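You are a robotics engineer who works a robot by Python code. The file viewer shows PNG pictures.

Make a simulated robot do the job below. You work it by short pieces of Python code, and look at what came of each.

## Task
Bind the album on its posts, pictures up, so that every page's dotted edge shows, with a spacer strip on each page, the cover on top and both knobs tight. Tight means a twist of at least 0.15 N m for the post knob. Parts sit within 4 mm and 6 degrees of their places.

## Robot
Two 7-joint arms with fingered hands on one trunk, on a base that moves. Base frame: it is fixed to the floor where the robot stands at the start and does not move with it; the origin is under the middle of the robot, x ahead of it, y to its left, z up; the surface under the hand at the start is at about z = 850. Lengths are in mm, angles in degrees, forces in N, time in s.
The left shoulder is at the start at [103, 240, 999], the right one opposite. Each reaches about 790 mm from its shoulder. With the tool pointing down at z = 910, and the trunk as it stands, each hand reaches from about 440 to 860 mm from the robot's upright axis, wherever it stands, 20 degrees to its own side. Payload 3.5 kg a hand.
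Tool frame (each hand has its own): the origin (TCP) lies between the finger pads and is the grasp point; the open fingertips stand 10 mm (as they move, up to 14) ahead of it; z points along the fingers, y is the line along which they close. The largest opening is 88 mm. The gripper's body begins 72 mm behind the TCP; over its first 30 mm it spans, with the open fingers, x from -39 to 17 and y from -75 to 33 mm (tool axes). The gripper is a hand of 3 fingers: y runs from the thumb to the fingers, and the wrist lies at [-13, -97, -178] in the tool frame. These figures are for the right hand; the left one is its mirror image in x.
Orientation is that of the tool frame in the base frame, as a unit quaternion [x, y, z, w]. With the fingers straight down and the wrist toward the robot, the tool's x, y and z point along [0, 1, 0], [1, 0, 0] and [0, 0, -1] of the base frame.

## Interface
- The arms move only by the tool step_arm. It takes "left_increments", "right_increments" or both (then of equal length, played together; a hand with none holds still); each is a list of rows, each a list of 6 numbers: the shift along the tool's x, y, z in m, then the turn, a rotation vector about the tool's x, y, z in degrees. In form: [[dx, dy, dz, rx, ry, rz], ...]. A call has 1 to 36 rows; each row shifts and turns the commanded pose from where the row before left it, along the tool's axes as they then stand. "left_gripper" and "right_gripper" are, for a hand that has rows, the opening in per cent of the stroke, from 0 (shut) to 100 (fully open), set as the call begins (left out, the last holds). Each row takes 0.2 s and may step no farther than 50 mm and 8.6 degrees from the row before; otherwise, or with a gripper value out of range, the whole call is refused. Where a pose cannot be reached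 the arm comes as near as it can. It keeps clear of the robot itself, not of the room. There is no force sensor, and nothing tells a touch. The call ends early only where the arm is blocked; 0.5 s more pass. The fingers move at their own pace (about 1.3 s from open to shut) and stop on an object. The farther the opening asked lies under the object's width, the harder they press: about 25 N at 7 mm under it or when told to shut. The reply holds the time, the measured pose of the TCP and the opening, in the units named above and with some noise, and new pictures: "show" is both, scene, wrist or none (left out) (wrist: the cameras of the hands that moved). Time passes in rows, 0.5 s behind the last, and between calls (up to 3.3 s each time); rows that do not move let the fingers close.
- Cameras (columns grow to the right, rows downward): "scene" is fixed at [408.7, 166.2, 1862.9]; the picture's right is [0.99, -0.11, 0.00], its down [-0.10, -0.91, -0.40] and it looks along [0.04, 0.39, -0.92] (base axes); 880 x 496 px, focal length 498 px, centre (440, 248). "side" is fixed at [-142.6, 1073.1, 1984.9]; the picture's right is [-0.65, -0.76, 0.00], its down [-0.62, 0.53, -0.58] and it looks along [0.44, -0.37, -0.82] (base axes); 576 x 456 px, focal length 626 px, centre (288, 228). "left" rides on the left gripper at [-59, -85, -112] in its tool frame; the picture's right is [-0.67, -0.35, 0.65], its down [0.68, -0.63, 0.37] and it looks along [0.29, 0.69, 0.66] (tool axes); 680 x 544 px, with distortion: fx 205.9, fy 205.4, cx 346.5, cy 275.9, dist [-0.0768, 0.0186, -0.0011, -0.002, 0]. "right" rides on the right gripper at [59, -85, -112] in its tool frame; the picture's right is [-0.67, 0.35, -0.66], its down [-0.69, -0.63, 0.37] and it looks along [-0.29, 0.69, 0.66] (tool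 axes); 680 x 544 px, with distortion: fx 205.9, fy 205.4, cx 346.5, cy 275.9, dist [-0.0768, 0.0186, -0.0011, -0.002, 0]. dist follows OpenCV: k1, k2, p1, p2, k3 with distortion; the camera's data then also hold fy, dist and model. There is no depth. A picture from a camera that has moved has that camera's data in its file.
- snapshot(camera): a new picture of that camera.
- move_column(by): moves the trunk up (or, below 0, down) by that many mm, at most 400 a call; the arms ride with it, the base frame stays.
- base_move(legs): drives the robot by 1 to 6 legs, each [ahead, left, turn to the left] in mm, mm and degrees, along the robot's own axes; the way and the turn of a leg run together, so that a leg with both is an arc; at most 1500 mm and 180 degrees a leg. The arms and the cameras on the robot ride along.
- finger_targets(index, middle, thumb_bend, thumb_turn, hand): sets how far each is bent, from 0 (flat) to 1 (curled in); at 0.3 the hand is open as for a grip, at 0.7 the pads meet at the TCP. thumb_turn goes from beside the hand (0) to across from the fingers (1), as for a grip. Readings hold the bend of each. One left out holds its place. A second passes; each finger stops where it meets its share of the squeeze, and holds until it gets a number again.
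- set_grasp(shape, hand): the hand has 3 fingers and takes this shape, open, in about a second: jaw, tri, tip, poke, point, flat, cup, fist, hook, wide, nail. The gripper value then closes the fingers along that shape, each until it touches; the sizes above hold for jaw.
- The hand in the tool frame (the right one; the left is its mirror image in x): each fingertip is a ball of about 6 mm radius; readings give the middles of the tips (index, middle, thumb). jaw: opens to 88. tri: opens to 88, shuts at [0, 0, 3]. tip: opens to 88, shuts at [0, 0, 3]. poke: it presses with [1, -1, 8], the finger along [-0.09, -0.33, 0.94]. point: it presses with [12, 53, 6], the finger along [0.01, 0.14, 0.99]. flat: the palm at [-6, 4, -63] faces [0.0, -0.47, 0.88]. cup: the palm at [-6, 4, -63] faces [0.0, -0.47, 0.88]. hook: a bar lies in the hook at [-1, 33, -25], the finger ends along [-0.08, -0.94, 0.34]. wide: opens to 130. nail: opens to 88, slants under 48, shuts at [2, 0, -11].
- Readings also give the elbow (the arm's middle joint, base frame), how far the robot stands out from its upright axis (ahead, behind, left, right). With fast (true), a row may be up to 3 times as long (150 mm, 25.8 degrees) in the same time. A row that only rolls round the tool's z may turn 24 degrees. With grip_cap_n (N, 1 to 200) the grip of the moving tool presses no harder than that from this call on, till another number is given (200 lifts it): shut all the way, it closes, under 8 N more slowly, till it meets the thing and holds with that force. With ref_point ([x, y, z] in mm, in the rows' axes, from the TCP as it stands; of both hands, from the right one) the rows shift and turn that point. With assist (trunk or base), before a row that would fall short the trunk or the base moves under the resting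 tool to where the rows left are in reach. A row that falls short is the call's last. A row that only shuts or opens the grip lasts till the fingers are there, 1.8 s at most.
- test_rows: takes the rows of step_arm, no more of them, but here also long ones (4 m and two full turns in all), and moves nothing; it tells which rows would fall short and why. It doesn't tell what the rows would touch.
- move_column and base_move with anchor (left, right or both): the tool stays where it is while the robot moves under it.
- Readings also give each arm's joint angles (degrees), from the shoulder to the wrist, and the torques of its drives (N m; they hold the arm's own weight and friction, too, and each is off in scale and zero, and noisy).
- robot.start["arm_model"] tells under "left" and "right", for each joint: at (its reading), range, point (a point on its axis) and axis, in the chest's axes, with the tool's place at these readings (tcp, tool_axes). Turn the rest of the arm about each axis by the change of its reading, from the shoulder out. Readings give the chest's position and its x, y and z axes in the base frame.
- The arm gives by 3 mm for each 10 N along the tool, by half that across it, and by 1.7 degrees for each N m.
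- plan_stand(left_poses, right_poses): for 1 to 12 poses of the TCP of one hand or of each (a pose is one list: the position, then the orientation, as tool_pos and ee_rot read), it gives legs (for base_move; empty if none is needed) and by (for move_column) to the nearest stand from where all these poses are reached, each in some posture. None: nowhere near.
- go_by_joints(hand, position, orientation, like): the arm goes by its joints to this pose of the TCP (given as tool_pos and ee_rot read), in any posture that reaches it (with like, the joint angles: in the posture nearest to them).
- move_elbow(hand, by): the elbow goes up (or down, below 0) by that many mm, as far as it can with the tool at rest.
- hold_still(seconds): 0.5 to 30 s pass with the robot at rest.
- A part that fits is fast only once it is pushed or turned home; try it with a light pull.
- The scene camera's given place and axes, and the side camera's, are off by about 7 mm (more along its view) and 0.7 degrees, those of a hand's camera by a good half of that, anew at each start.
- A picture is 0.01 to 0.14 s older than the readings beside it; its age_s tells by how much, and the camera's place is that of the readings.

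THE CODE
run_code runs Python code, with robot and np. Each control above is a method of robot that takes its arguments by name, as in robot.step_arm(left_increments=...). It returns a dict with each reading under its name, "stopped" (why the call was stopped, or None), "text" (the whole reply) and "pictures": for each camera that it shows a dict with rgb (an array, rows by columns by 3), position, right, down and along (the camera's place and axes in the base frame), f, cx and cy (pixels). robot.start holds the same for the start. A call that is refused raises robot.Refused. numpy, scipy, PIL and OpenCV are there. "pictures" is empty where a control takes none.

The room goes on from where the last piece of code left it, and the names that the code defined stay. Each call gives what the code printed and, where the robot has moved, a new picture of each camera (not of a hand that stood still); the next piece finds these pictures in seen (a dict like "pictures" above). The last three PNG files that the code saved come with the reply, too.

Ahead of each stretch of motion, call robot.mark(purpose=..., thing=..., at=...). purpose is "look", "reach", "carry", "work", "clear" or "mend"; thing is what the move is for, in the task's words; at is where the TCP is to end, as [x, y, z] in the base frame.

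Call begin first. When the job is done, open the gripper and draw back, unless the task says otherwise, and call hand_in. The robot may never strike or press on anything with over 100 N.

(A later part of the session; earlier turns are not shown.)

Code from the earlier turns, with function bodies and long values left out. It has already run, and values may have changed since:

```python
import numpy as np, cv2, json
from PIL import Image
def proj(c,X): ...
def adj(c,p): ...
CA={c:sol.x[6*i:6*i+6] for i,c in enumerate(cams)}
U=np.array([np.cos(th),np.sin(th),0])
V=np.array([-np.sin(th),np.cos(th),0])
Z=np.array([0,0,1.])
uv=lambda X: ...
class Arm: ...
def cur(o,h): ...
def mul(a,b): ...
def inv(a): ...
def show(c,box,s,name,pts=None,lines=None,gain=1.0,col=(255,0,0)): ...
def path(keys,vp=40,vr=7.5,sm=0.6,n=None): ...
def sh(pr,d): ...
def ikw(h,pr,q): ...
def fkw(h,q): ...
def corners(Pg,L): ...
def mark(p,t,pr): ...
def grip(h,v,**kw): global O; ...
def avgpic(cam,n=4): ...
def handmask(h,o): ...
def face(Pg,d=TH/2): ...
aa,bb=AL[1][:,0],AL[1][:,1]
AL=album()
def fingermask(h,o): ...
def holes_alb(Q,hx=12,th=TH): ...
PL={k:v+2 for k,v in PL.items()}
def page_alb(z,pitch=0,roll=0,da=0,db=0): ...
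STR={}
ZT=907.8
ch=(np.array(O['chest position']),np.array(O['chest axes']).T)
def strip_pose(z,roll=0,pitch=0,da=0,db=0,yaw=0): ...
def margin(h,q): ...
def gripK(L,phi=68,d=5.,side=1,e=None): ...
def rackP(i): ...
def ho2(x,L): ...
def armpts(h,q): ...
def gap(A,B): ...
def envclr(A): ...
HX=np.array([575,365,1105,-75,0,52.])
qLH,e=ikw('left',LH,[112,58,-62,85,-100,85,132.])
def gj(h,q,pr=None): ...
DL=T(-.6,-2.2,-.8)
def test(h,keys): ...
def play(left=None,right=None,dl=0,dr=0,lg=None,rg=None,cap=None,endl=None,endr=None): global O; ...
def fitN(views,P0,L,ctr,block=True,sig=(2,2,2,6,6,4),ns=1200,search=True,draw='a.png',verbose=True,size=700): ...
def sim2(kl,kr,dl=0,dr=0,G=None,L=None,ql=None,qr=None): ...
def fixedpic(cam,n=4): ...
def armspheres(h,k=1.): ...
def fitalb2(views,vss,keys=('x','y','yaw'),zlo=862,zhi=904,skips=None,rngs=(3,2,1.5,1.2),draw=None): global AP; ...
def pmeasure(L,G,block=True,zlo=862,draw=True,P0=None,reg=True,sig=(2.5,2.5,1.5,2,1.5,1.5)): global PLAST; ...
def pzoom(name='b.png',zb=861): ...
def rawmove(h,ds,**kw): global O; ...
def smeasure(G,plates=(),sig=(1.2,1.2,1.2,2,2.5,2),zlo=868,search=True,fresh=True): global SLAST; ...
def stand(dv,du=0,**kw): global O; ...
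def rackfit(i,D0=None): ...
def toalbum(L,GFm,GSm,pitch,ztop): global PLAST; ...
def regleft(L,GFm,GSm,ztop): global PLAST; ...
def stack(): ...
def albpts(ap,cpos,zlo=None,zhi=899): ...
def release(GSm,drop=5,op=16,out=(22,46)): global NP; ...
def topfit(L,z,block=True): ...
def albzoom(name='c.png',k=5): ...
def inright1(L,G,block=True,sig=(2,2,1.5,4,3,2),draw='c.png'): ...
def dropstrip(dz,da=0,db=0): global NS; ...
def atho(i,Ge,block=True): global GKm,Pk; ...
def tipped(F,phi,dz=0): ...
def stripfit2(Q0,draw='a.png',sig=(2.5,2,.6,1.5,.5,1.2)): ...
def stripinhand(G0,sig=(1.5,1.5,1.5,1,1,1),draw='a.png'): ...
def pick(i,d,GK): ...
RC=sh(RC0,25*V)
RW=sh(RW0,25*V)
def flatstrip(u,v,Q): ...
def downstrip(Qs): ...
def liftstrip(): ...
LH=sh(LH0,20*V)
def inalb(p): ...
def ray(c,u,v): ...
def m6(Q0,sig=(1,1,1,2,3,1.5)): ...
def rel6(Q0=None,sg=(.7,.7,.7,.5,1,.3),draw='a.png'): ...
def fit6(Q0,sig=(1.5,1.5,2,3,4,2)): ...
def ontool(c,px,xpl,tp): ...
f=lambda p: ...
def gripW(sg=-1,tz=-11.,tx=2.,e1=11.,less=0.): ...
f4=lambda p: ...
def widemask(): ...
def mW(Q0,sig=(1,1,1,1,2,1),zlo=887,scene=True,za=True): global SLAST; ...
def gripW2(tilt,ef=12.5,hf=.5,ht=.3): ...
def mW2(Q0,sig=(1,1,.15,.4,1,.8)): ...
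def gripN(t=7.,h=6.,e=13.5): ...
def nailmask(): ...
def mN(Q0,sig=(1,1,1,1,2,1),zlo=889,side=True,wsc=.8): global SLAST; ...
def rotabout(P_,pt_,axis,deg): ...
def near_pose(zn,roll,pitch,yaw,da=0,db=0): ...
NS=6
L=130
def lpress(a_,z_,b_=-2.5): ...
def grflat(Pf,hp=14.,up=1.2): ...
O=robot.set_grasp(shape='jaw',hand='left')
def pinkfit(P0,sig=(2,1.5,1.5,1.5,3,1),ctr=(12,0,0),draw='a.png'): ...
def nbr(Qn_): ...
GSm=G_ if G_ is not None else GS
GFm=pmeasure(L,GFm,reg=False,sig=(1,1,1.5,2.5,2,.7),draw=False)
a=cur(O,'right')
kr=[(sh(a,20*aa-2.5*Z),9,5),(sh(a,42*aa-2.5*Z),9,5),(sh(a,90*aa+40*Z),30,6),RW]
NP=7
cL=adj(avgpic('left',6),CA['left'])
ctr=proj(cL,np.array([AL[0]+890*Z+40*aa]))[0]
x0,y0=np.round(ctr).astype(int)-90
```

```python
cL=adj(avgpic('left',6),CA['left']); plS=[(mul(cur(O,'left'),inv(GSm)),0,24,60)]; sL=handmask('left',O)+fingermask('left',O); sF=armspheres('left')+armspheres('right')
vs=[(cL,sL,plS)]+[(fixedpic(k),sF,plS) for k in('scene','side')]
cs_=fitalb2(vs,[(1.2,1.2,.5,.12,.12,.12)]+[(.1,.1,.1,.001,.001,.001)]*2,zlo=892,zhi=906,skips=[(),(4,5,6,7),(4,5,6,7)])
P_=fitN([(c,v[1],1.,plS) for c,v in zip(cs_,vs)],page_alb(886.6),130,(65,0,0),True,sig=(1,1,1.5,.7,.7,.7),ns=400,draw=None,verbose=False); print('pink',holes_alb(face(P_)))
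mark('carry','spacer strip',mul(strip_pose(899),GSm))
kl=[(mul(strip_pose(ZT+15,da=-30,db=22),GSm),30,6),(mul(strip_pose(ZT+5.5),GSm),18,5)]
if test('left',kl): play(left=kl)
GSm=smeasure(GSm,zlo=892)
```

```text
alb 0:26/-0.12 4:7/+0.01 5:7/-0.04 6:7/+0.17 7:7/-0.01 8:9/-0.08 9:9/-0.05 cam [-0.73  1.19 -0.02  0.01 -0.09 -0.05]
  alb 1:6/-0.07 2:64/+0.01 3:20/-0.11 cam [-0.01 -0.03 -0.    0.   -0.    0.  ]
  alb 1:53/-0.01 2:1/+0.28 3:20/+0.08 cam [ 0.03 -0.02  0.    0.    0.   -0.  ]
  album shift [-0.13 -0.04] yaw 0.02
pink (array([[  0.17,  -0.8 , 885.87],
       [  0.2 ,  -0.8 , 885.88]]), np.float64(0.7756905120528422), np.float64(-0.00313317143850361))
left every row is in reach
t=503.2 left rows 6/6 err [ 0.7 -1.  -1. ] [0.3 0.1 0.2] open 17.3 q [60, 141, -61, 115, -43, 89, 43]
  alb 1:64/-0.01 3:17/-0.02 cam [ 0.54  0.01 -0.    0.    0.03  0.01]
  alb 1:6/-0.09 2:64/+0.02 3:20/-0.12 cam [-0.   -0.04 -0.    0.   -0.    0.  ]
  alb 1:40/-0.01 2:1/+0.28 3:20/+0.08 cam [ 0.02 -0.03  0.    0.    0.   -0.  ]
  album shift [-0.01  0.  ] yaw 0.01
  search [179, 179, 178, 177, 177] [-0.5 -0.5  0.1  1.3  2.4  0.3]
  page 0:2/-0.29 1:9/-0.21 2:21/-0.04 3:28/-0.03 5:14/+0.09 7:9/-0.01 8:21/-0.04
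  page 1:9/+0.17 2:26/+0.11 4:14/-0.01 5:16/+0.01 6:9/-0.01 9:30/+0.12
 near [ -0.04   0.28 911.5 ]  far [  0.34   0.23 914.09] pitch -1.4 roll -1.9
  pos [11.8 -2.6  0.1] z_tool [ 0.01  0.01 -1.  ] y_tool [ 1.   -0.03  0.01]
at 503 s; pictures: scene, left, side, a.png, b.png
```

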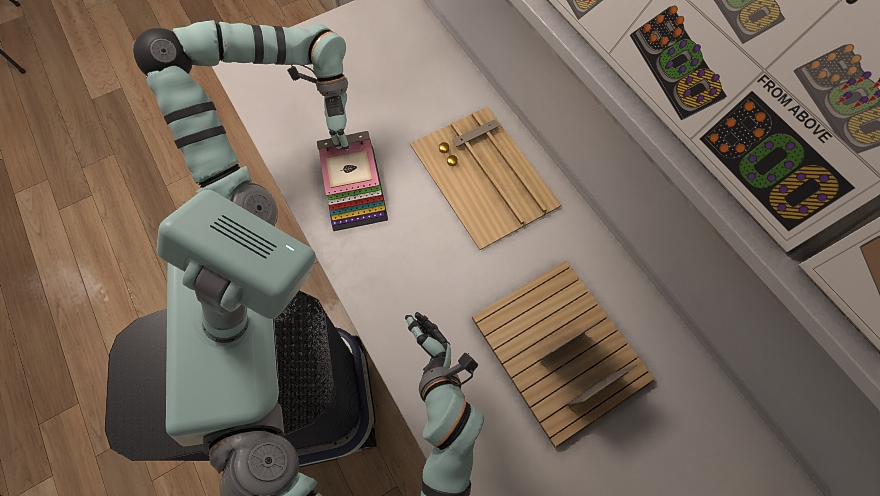

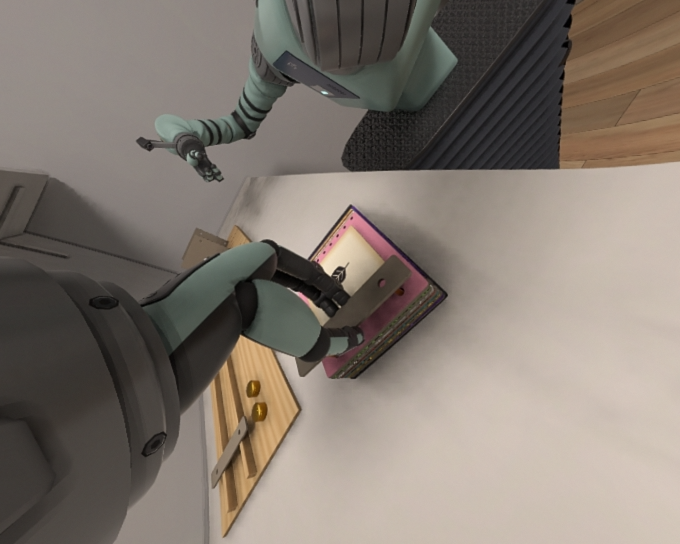

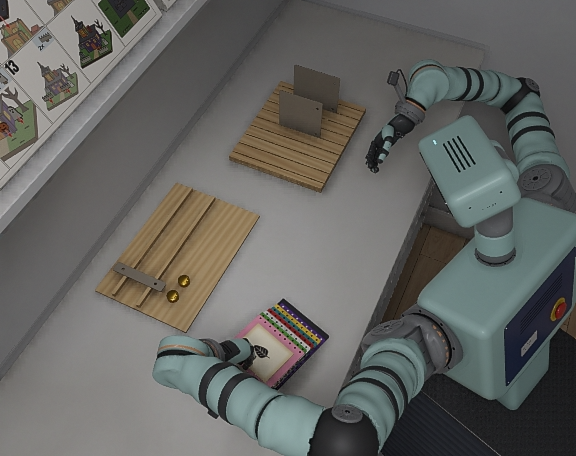

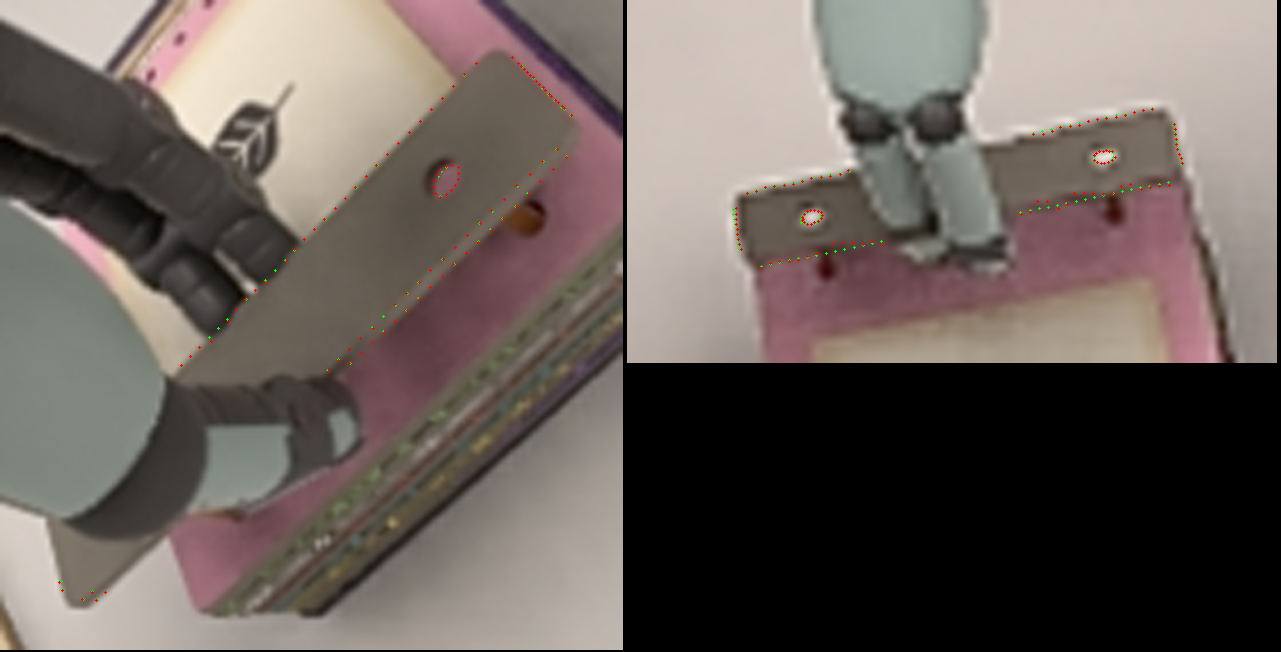

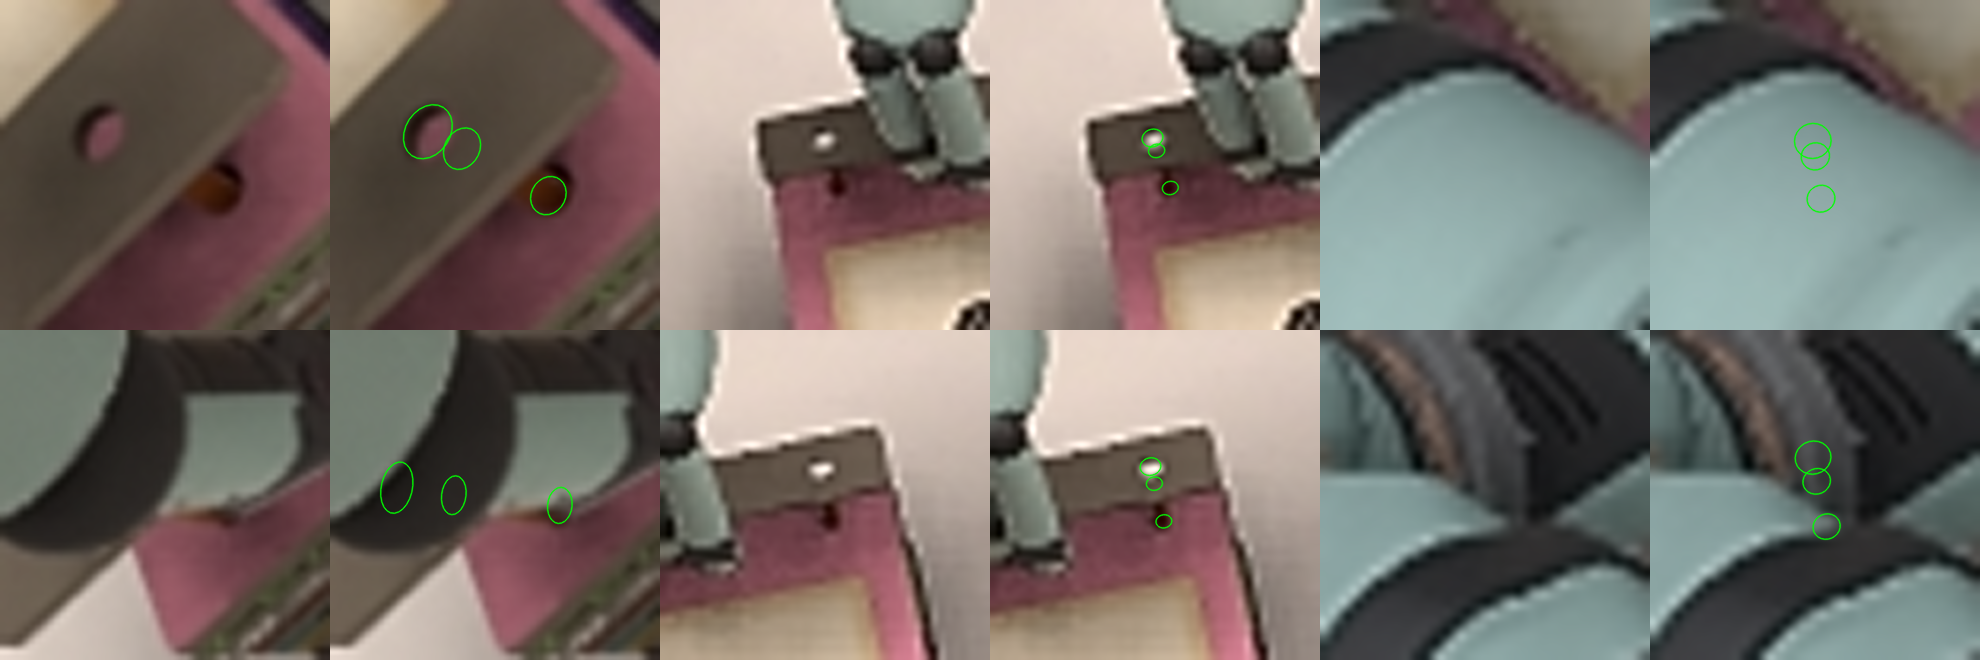

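```python
rawmove('left',[-1.8*Z-.1*aa-.1*bb,-2*Z,-2.5*Z,-3*Z,-3.2*Z]); GSm=smeasure(GSm,zlo=903); print(O['left_fingertips'])
```

```text
t=504.6 None moved [ -1.4  -1.8 -11.5]
  alb 1:55/+0.02 3:16/-0.06 8:9/+0.05 cam [-0.35  0.54  0.06 -0.06  0.14  0.  ]
  alb 1:6/-0.10 2:64/+0.01 3:20/-0.12 cam [-0.01 -0.04 -0.    0.   -0.    0.  ]
  alb 1:42/-0.01 2:1/+0.28 3:20/+0.08 cam [ 0.03 -0.02  0.    0.    0.   -0.  ]
  album shift [-0.06 -0.03] yaw 0.01
  search [150, 149, 149, 148, 147] [-0.   1.  -0.4 -0.4  2.5  0. ]
  page 0:2/-0.19 1:9/-0.14 2:21/+0.05 3:23/-0.05 5:12/+0.23 7:9/+0.09 8:21/-0.01
  page 1:9/+0.15 2:25/+0.39 4:16/+0.04 5:16/-0.09 6:9/-0.08 9:31/+0.47
 near [ -1.15   0.16 900.34]  far [ -1.16   0.14 902.28] pitch -1.0 roll -1.4
  pos [11.5 -3.5  0.2] z_tool [ 0.    0.02 -1.  ] y_tool [ 1.   -0.03  0.  ]
[[-5.5, 15.1, 2.4], [9.5, 14.9, 3.2], [-0.6, -16.0, 3.6]]
at 505 s; pictures: scene, left, side, a.png, b.png
```

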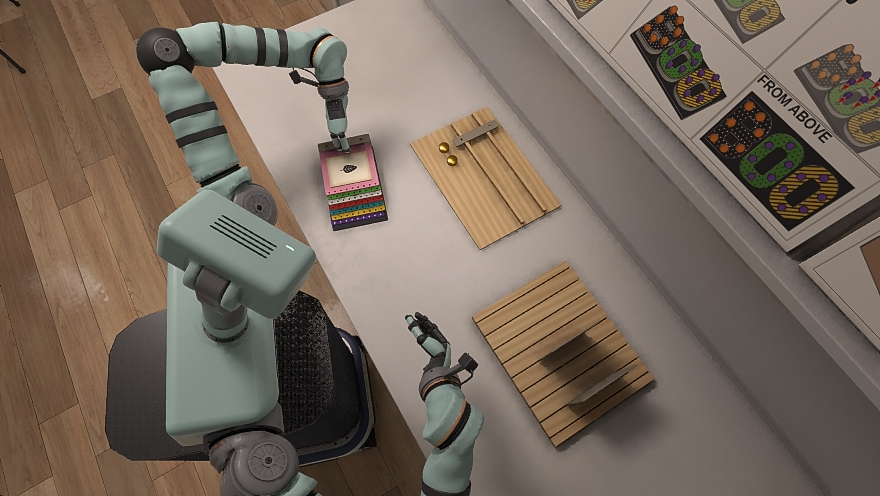

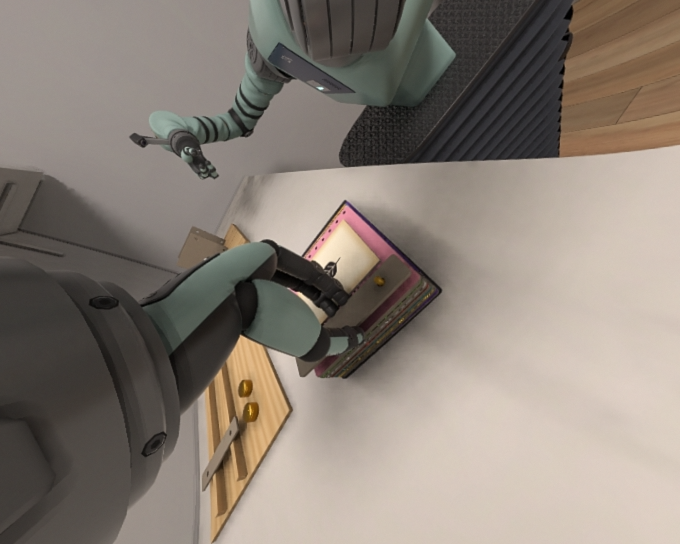

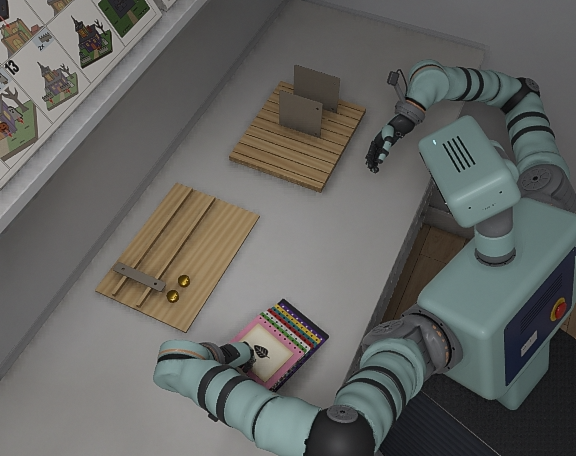

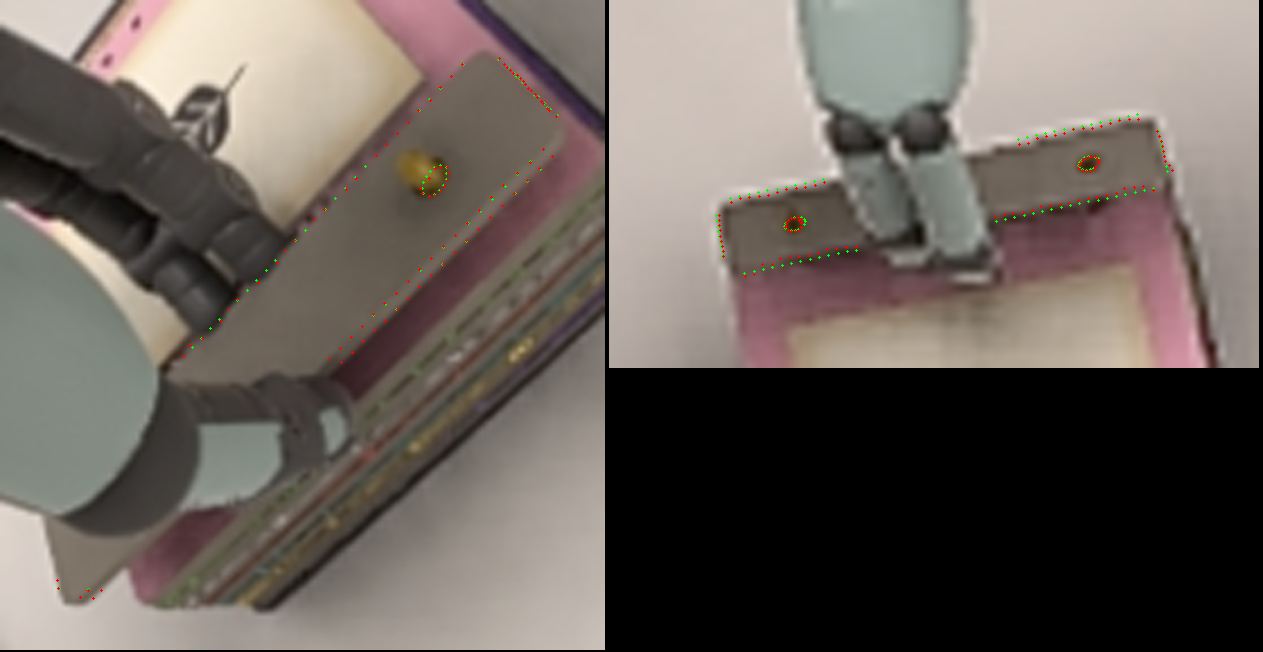

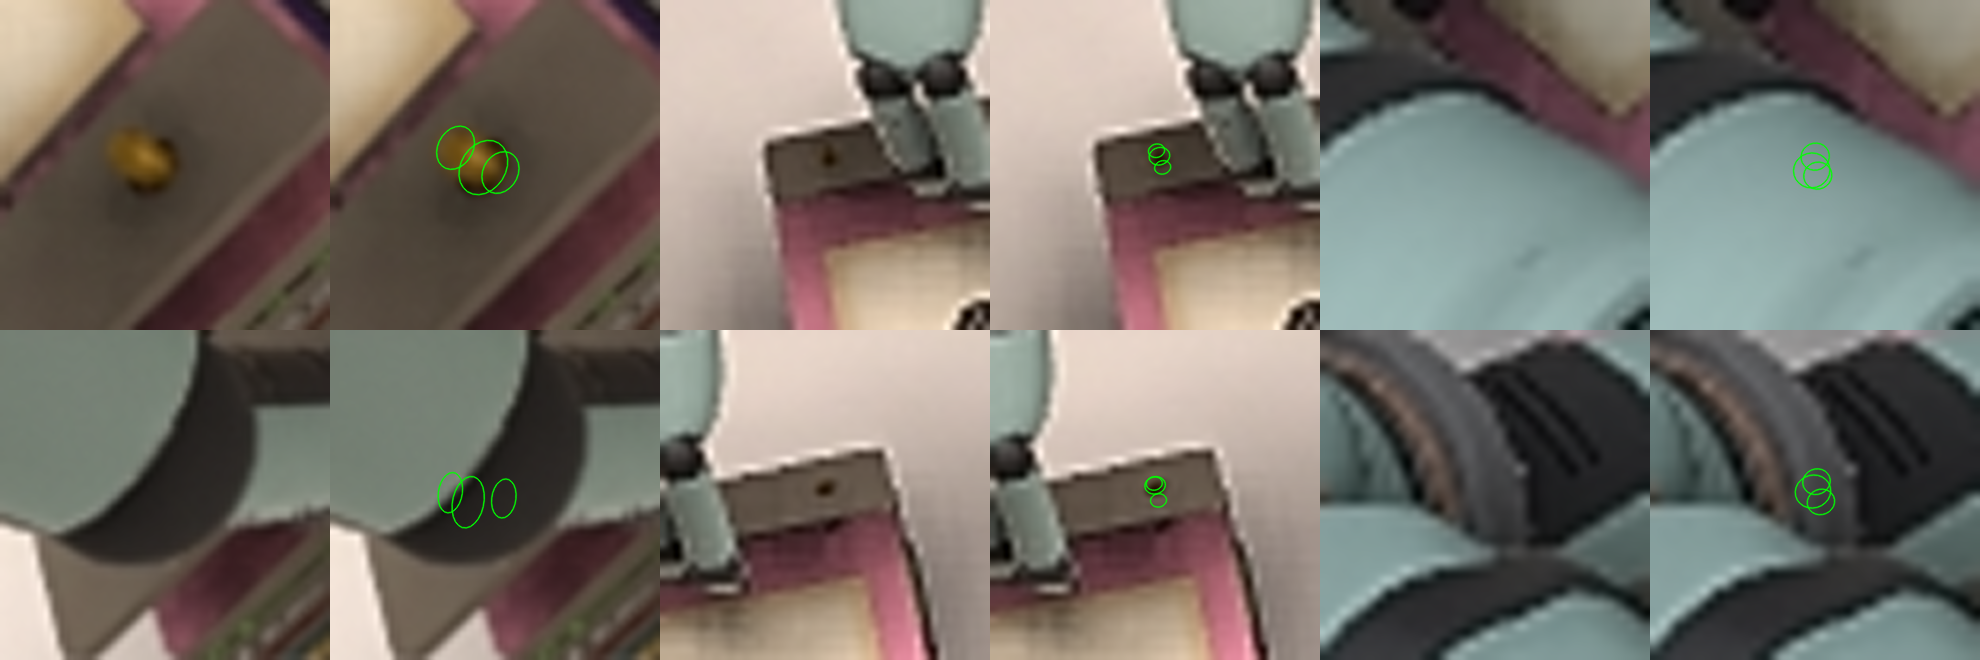

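```python
dropstrip(3.3,da=.6); print(NP,NS)
```

```text
t=505.7 None moved [ 0.7  0.4 -3.9]
t=507.1 None [594.28 662.3  900.9 ] open 24.8 [[-4.7, 20.2, 3.8], [8.9, 19.6, 3.6], [-0.1, -21.3, 2.8]] [0.57, 0.57, 0.58, 1.0]
t=508.7 left rows 6/6 err [-0.2 -0.8  1.6] [ 0.1 -0.1  0. ] open 24.8 q [59, 133, -36, 102, -52, 107, 58]
7 7
at 509 s; pictures: scene, left, side, c.png
```

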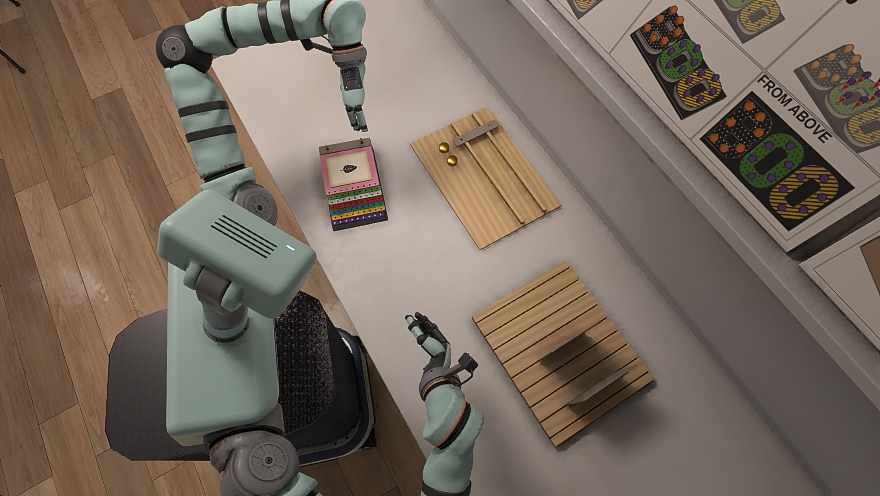

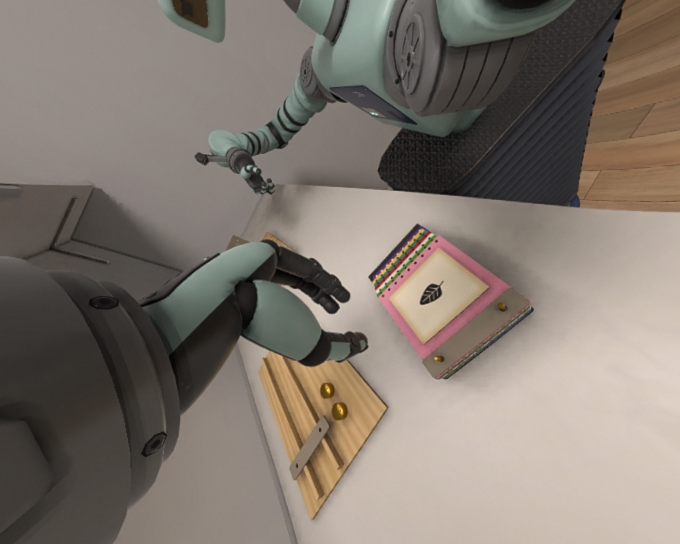

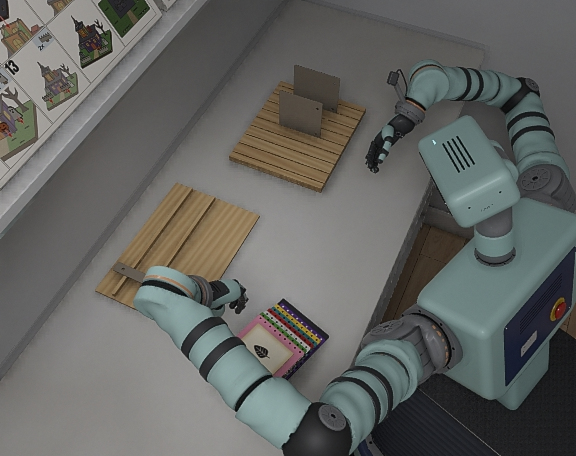

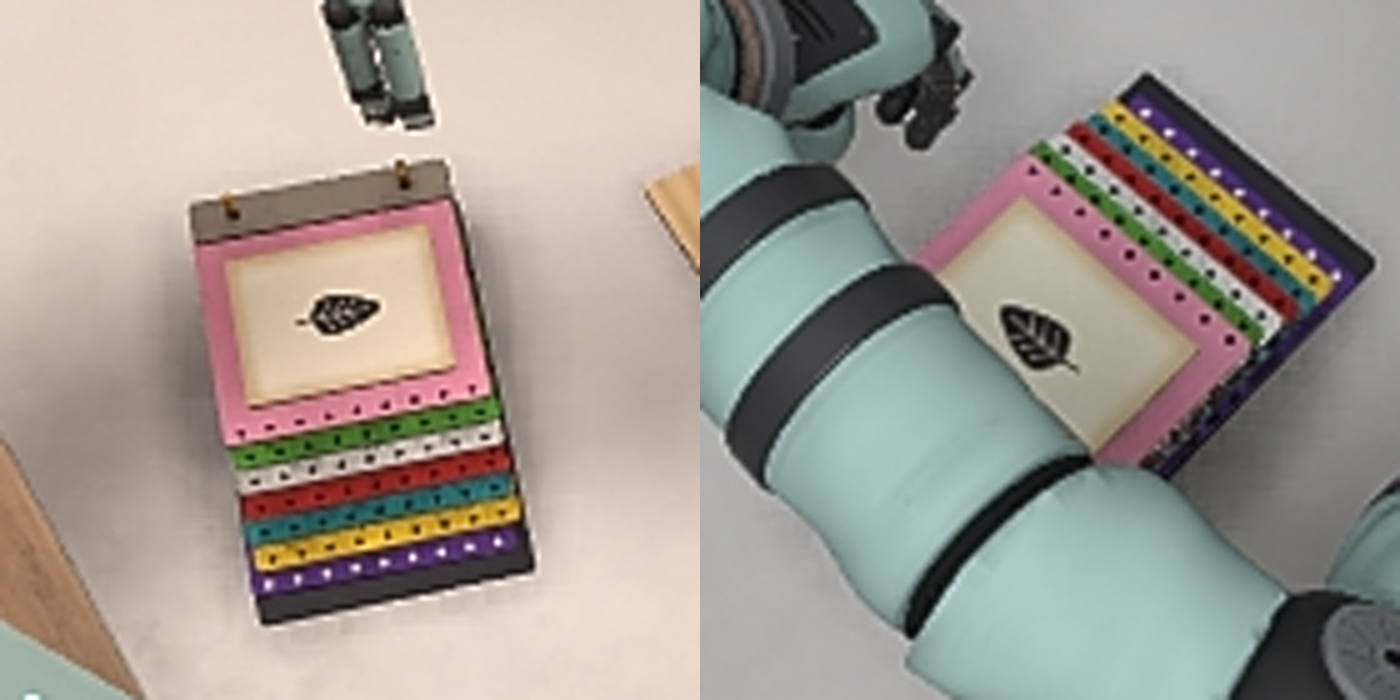

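```python
print('LH',uv(LH[0]),qLH,'RW',uv(RW[0]),'RC',uv(RC[0]),HX,DL)
for i in(5,8): print(i,PL[i],[uv(x).round().tolist() for x in corners(rackP(i),PL[i])])
```

```text
LH [ 700.  210. 1075.] [ 121.91   55.74  -61.26   84.93 -102.72   89.52  141.99] RW [ 515.  190. 1030.] RC [ 535.  240. 1050.] [ 575.  365. 1105.  -75.    0.   52.] [ 0.39 -2.25 -0.8 ]
5 110 [[698.0, 30.0, 856.0], [808.0, 30.0, 856.0], [808.0, 30.0, 976.0], [698.0, 30.0, 976.0]]
8 120 [[693.0, -69.0, 856.0], [813.0, -69.0, 856.0], [813.0, -69.0, 976.0], [693.0, -69.0, 976.0]]
at 509 s; pictures: none, as the robot has not moved
```

```python
i=8; L=PL[i]; GK=gripK(L,78,3.6,-1); gK=sh(mul(rackP(i),GK),DL); chs=ch
qr_now=np.array(O['right_joint angles']); qLHs,_=ikw('left',LH,qLH); print(np.round(qLHs))
for dv in(-80,-100,-120,-140):
    ch=(chs[0]+(dv-26)*V,chs[1]); q=qLHs.copy(); out=[]
    Pv=sh(rackP(i),DL); H_=sh(ho2(HX,L),dv*V)
    ks=[sh(gK,62*Z-15*U+14*V),sh(gK,24*Z-2*U),gK,mul(sh(Pv,70*Z-12*U+1*V),GK),mul(sh(Pv,138*Z-42*U+2*V),GK),mul(sh(Pv,165*Z-70*U+50*V),GK),mul(H_,GK)]
    for p in path([fkw('left',q)[0]]+ks,sm=.2): q,e=ikw('left',p,q); A=armpts('left',q); out.append((e,margin('left',q).min(),q[3],envclr(A[:-11]),gap(A,armpts('right',qr_now))))
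    out=np.array(out); print(dv,'err',out[:,0].max().round(1),'margin',out[:,1].min().round(),'J4min',out[:,2].min().round(),'env',out[:,3].min().round(),'gap',out[:,4].min().round(),'right env',envclr(armpts('right',qr_now)).round())
ch=chs
```

```text
[ 123.   55.  -61.   85. -103.   90.  143.]
-80 err 94.4 margin 3.0 J4min 5.0 env 83.0 gap 79.0 right env 103.0
-100 err 0.3 margin 24.0 J4min 26.0 env 82.0 gap 91.0 right env 103.0
-120 err 0.2 margin 29.0 J4min 39.0 env 84.0 gap 101.0 right env 103.0
-140 err 0.1 margin 29.0 J4min 50.0 env 76.0 gap 114.0 right env 103.0
at 509 s; pictures: none, as the robot has not moved
```

```python
import inspect
print([ (k,uv(STR[k][0]+12*STR[k][1][:,0]).round(1)) for k in STR])
cS=avgpic('scene',2); cD=avgpic('side',2)
Image.fromarray(cv2.resize(np.clip(cS['rgb'],0,255).astype(np.uint8),None,fx=2,fy=2,interpolation=cv2.INTER_CUBIC)).save('a.png')
Image.fromarray(cv2.resize(np.clip(cD['rgb'],0,255).astype(np.uint8),None,fx=2.5,fy=2.5,interpolation=cv2.INTER_CUBIC)).save('b.png')
```

```text
[(1, array([883.7, 589.3, 871.5])), (2, array([885.2, 546.8, 871.6])), (3, array([884.5, 506.3, 871.5])), (4, array([881.1, 469.5, 871.5])), (5, array([881.8, 424.8, 871.5])), (6, array([879.5, 389.7, 871.6])), (7, array([878.8, 349.8, 871.4])), (8, array([878. , 309.5, 871.3]))]
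at 509 s; pictures: a.png, b.png
```

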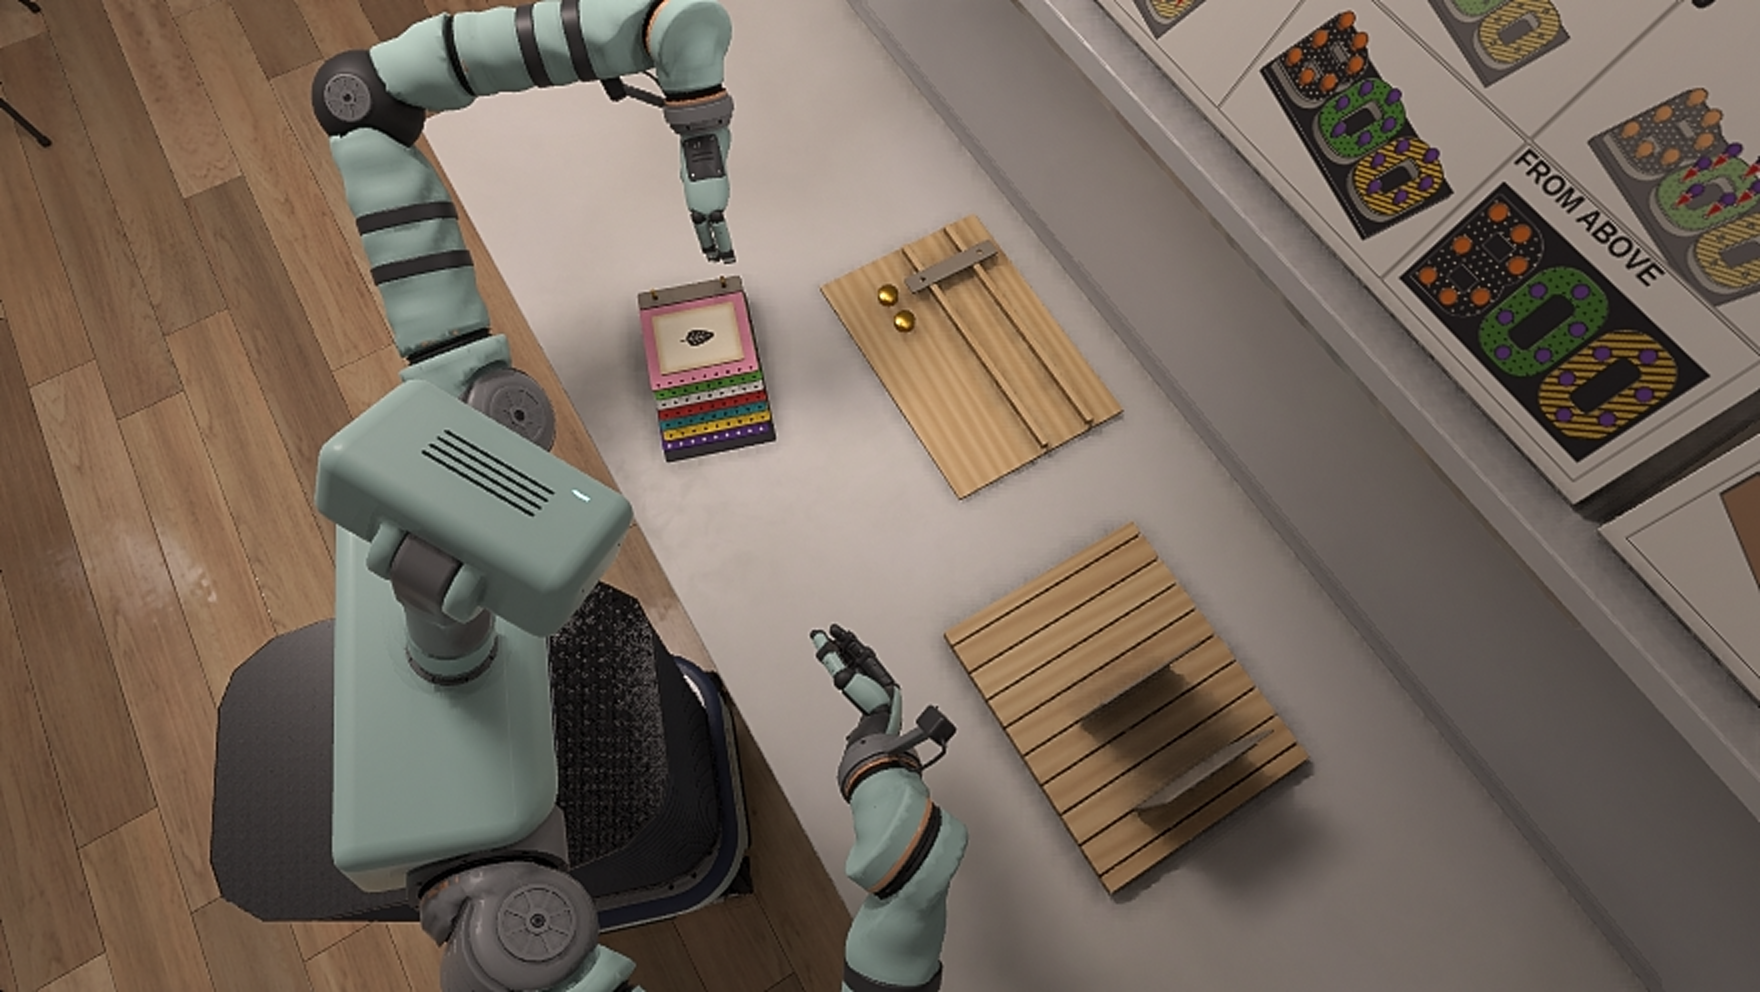

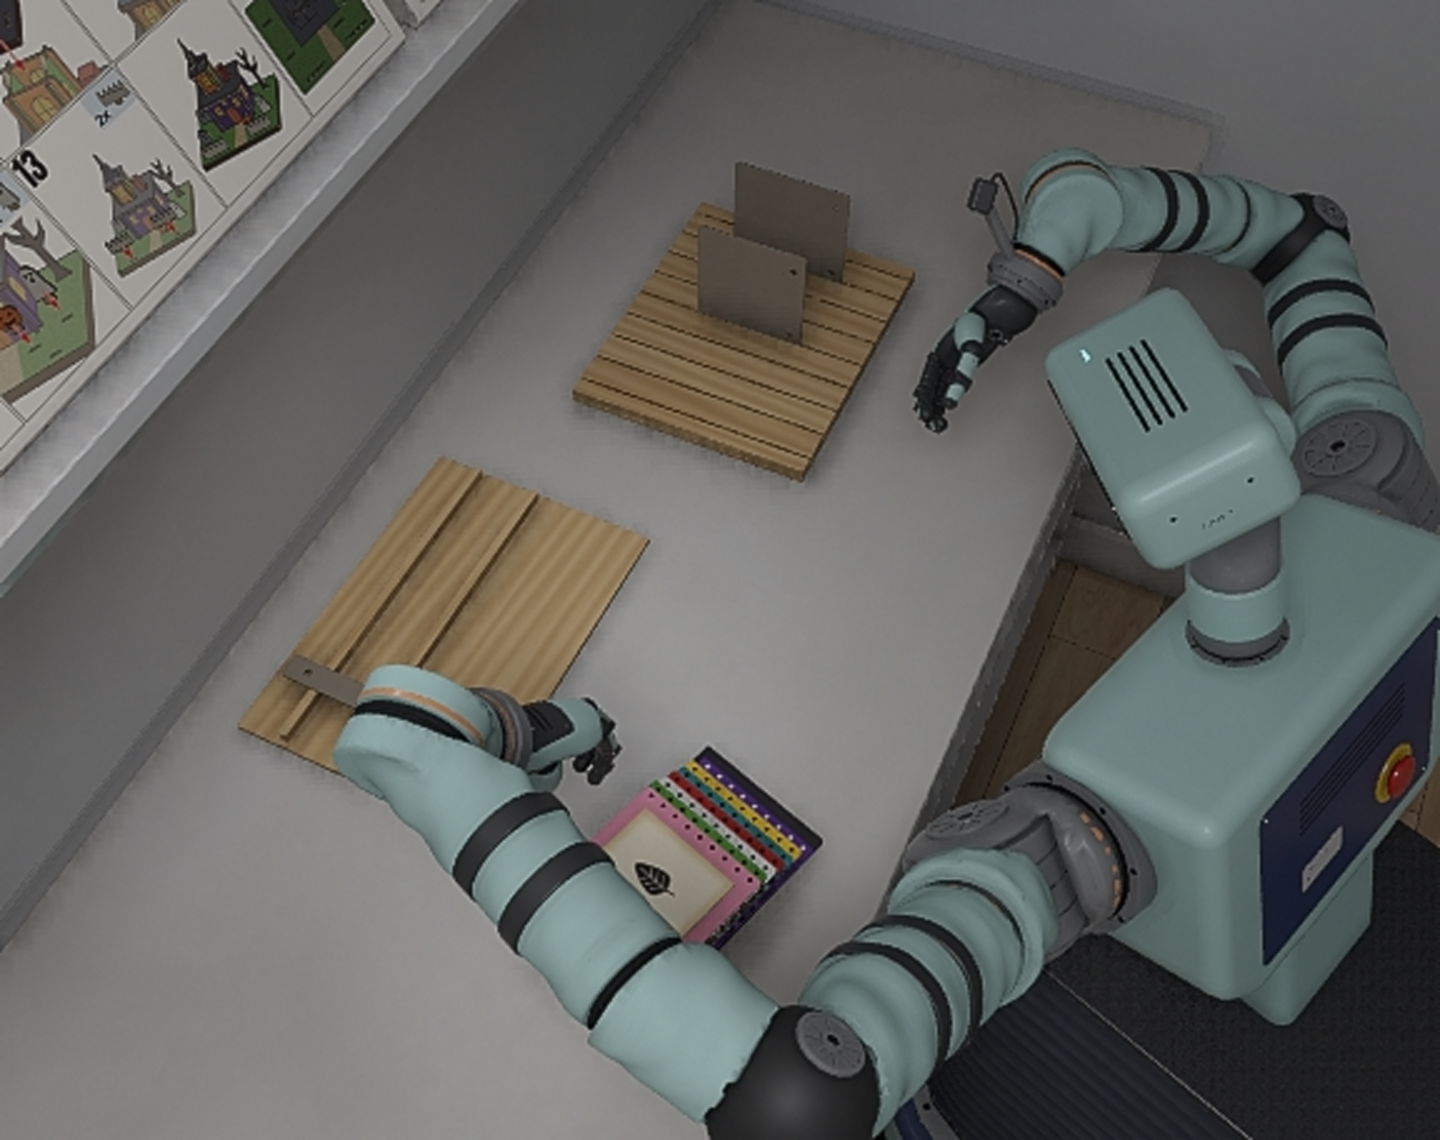

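```python
s=2; i=8; L=120
GK=gripK(L,78,3.6,-1); gK=sh(mul(rackP(i),GK),DL); print(uv(gK[0]),uv(cur(O,'right')[0]),uv(cur(O,'left')[0]))
mark('reach','page',gK)
gj('left',qLH,LH)
stand(-115)
print(uv(cur(O,'right')[0]),uv(cur(O,'left')[0]))
kl=[sh(gK,62*Z-15*U+14*V),(sh(gK,24*Z-2*U),25,7)]
sim2(kl+[gK],[cur(O,'right')])
if test('left',kl+[gK]):
    play(left=kl,lg=19,cap=200)
    d=rackfit(i)
```

```text
[757.04 -71.54 971.1 ] [ 514.51  189.07 1028.7 ] [ 629.17  616.46 1022.4 ]
t=511.7 None left [123.2, 54.9, -60.7, 85.6, -103.7, 90.6, 143.6] [ 698.6  210.8 1074.7] elb [ 617.  563. 1130.]
t=513.1 None base [  -3.1 -111.9    0. ] 4.7 fk check [[-2.0, 1.0, -4.0], [-3.0, -5.0, -1.0]]
[ 511.42   51.82 1029.3 ] [ 695.63   73.72 1075.2 ]
gap [147, 139, 129, 126, 113, 106, 107, 114, 111]
err 0 margins 28 20 J4min 46 [119, 25, -66, 47, -106, 78, 132] m40 [77, 69, -28, 123, -76, 73, -80] m21
left every row is in reach
t=515.0 left rows 7/7 err [ 2.4 -5.2 -0.2] [ 0.3 -0.1  0.1] open 16.6 q [123, 24, -66, 43, -105, 81, 130]
  search [63, 63, 63, 62, 62] [ 1.2  0.6  1.3  0.2  0.  -0.1]
  page 0:10/-0.74 2:27/+0.09 3:22/-0.02 4:8/-0.18 6:16/+0.15 8:27/-0.02
 top [758.9 -74.2 975. ] vs map [ 1.3 -3.6 -0.5] lean 1.9
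at 515 s; pictures: scene, right, left, side, a.png
```

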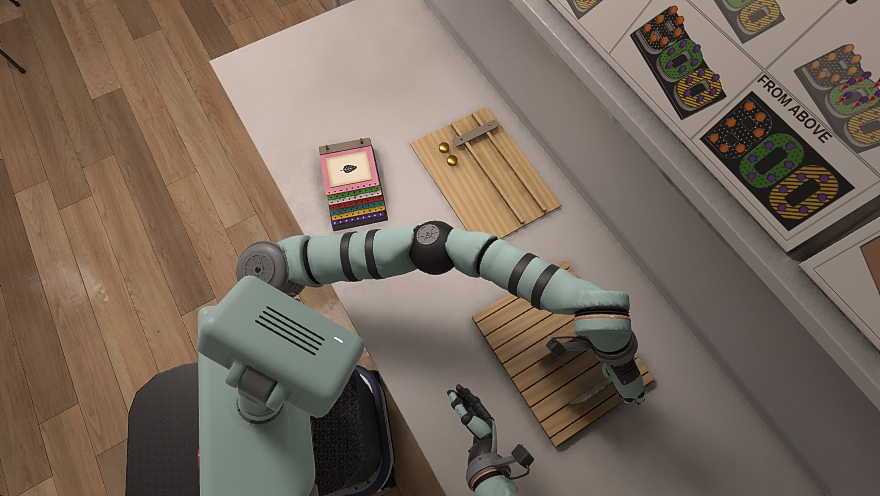

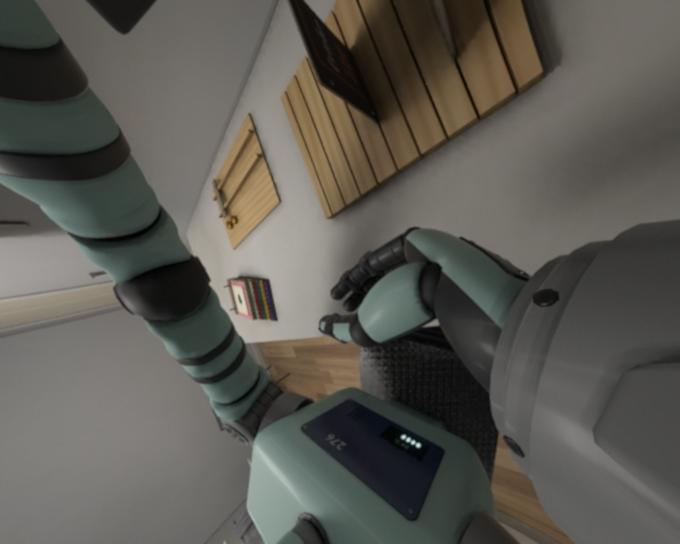

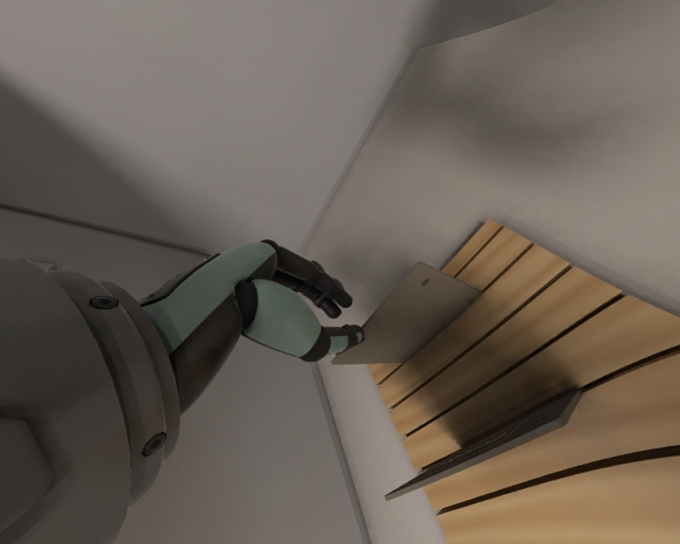

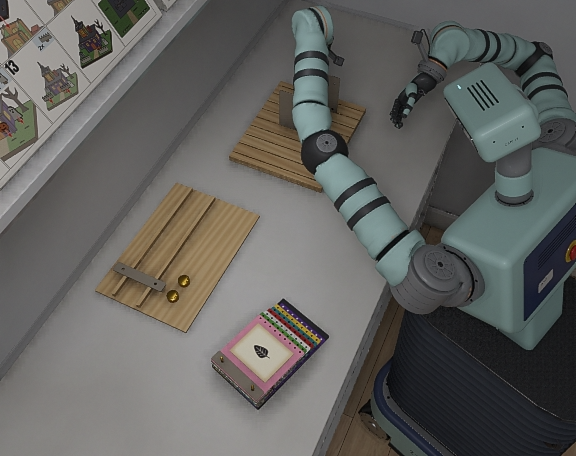

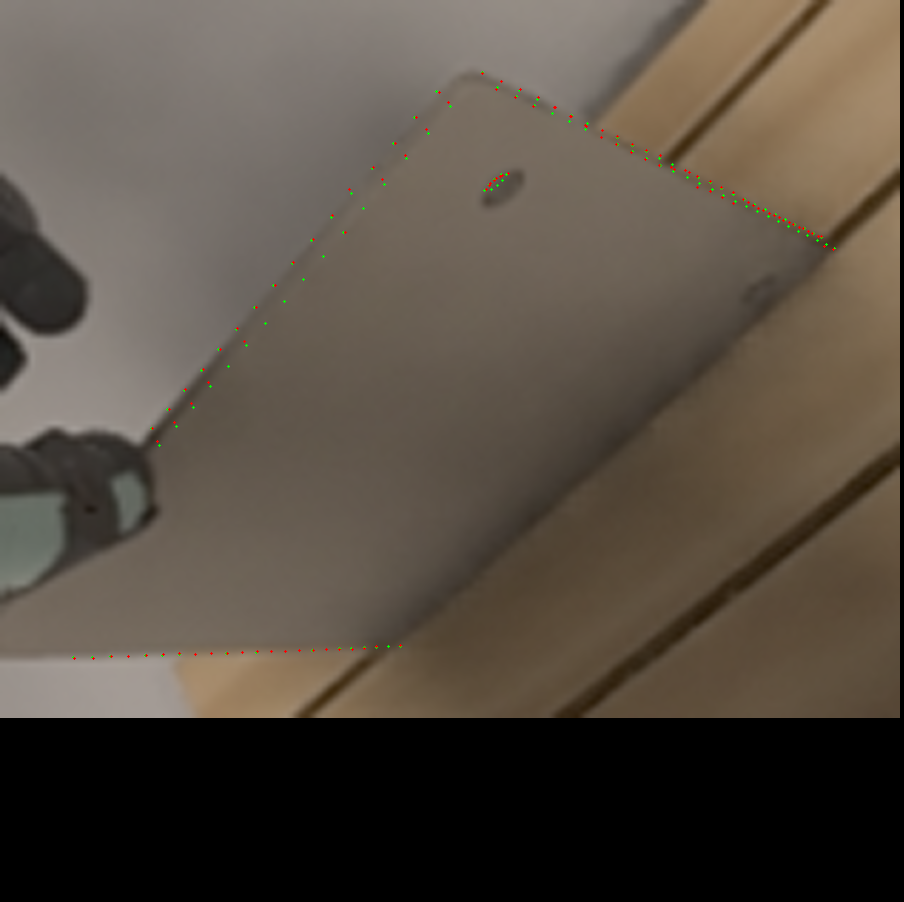

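```python
d[2]=0
GKm=pick(i,d,GK)
print(O['left_opening'])
```

```text
t=516.2 left rows 4/4 err [ 0.8  0.9 -0.4] [0.3 0.1 0.1] open 16.6 q [120, 26, -66, 48, -106, 78, 133]
t=517.7 None [759.7  -72.12 971.1 ] open 0.0 [[-4.0, 2.7, 2.8], [8.5, 2.9, 3.2], [0.1, -8.5, 2.9]] [0.7, 0.71, 0.69, 1.0]
  depth 0.8
t=519.0 left rows 4/4 err [-1.1  1.3  0.7] [-0.2  0.4 -0. ] open 0.0 q [122, 26, -66, 46, -105, 80, 131]
[[-5.7, 2.6, 3.5], [9.5, 3.8, 4.1], [-0.1, -6.2, 2.0]]
  search [80, 80, 80, 80, 80] [-0.2  0.1  1.1  7.2 -2.  -1. ]
  page 0:12/-0.55 1:27/-0.06 2:28/-0.40 3:23/+0.01 4:12/+0.38 5:4/-0.09 6:15/+0.19 8:26/+0.25
 in left pos [65.5 56.2 -1. ] z_tool [ 0.23 -0.97  0.12] y_tool [0.04 0.13 0.99] [[692, -53, 882], [812, -58, 880], [813, -73, 999], [693, -69, 1001]]
0.0
at 519 s; pictures: scene, left, side, a.png
```

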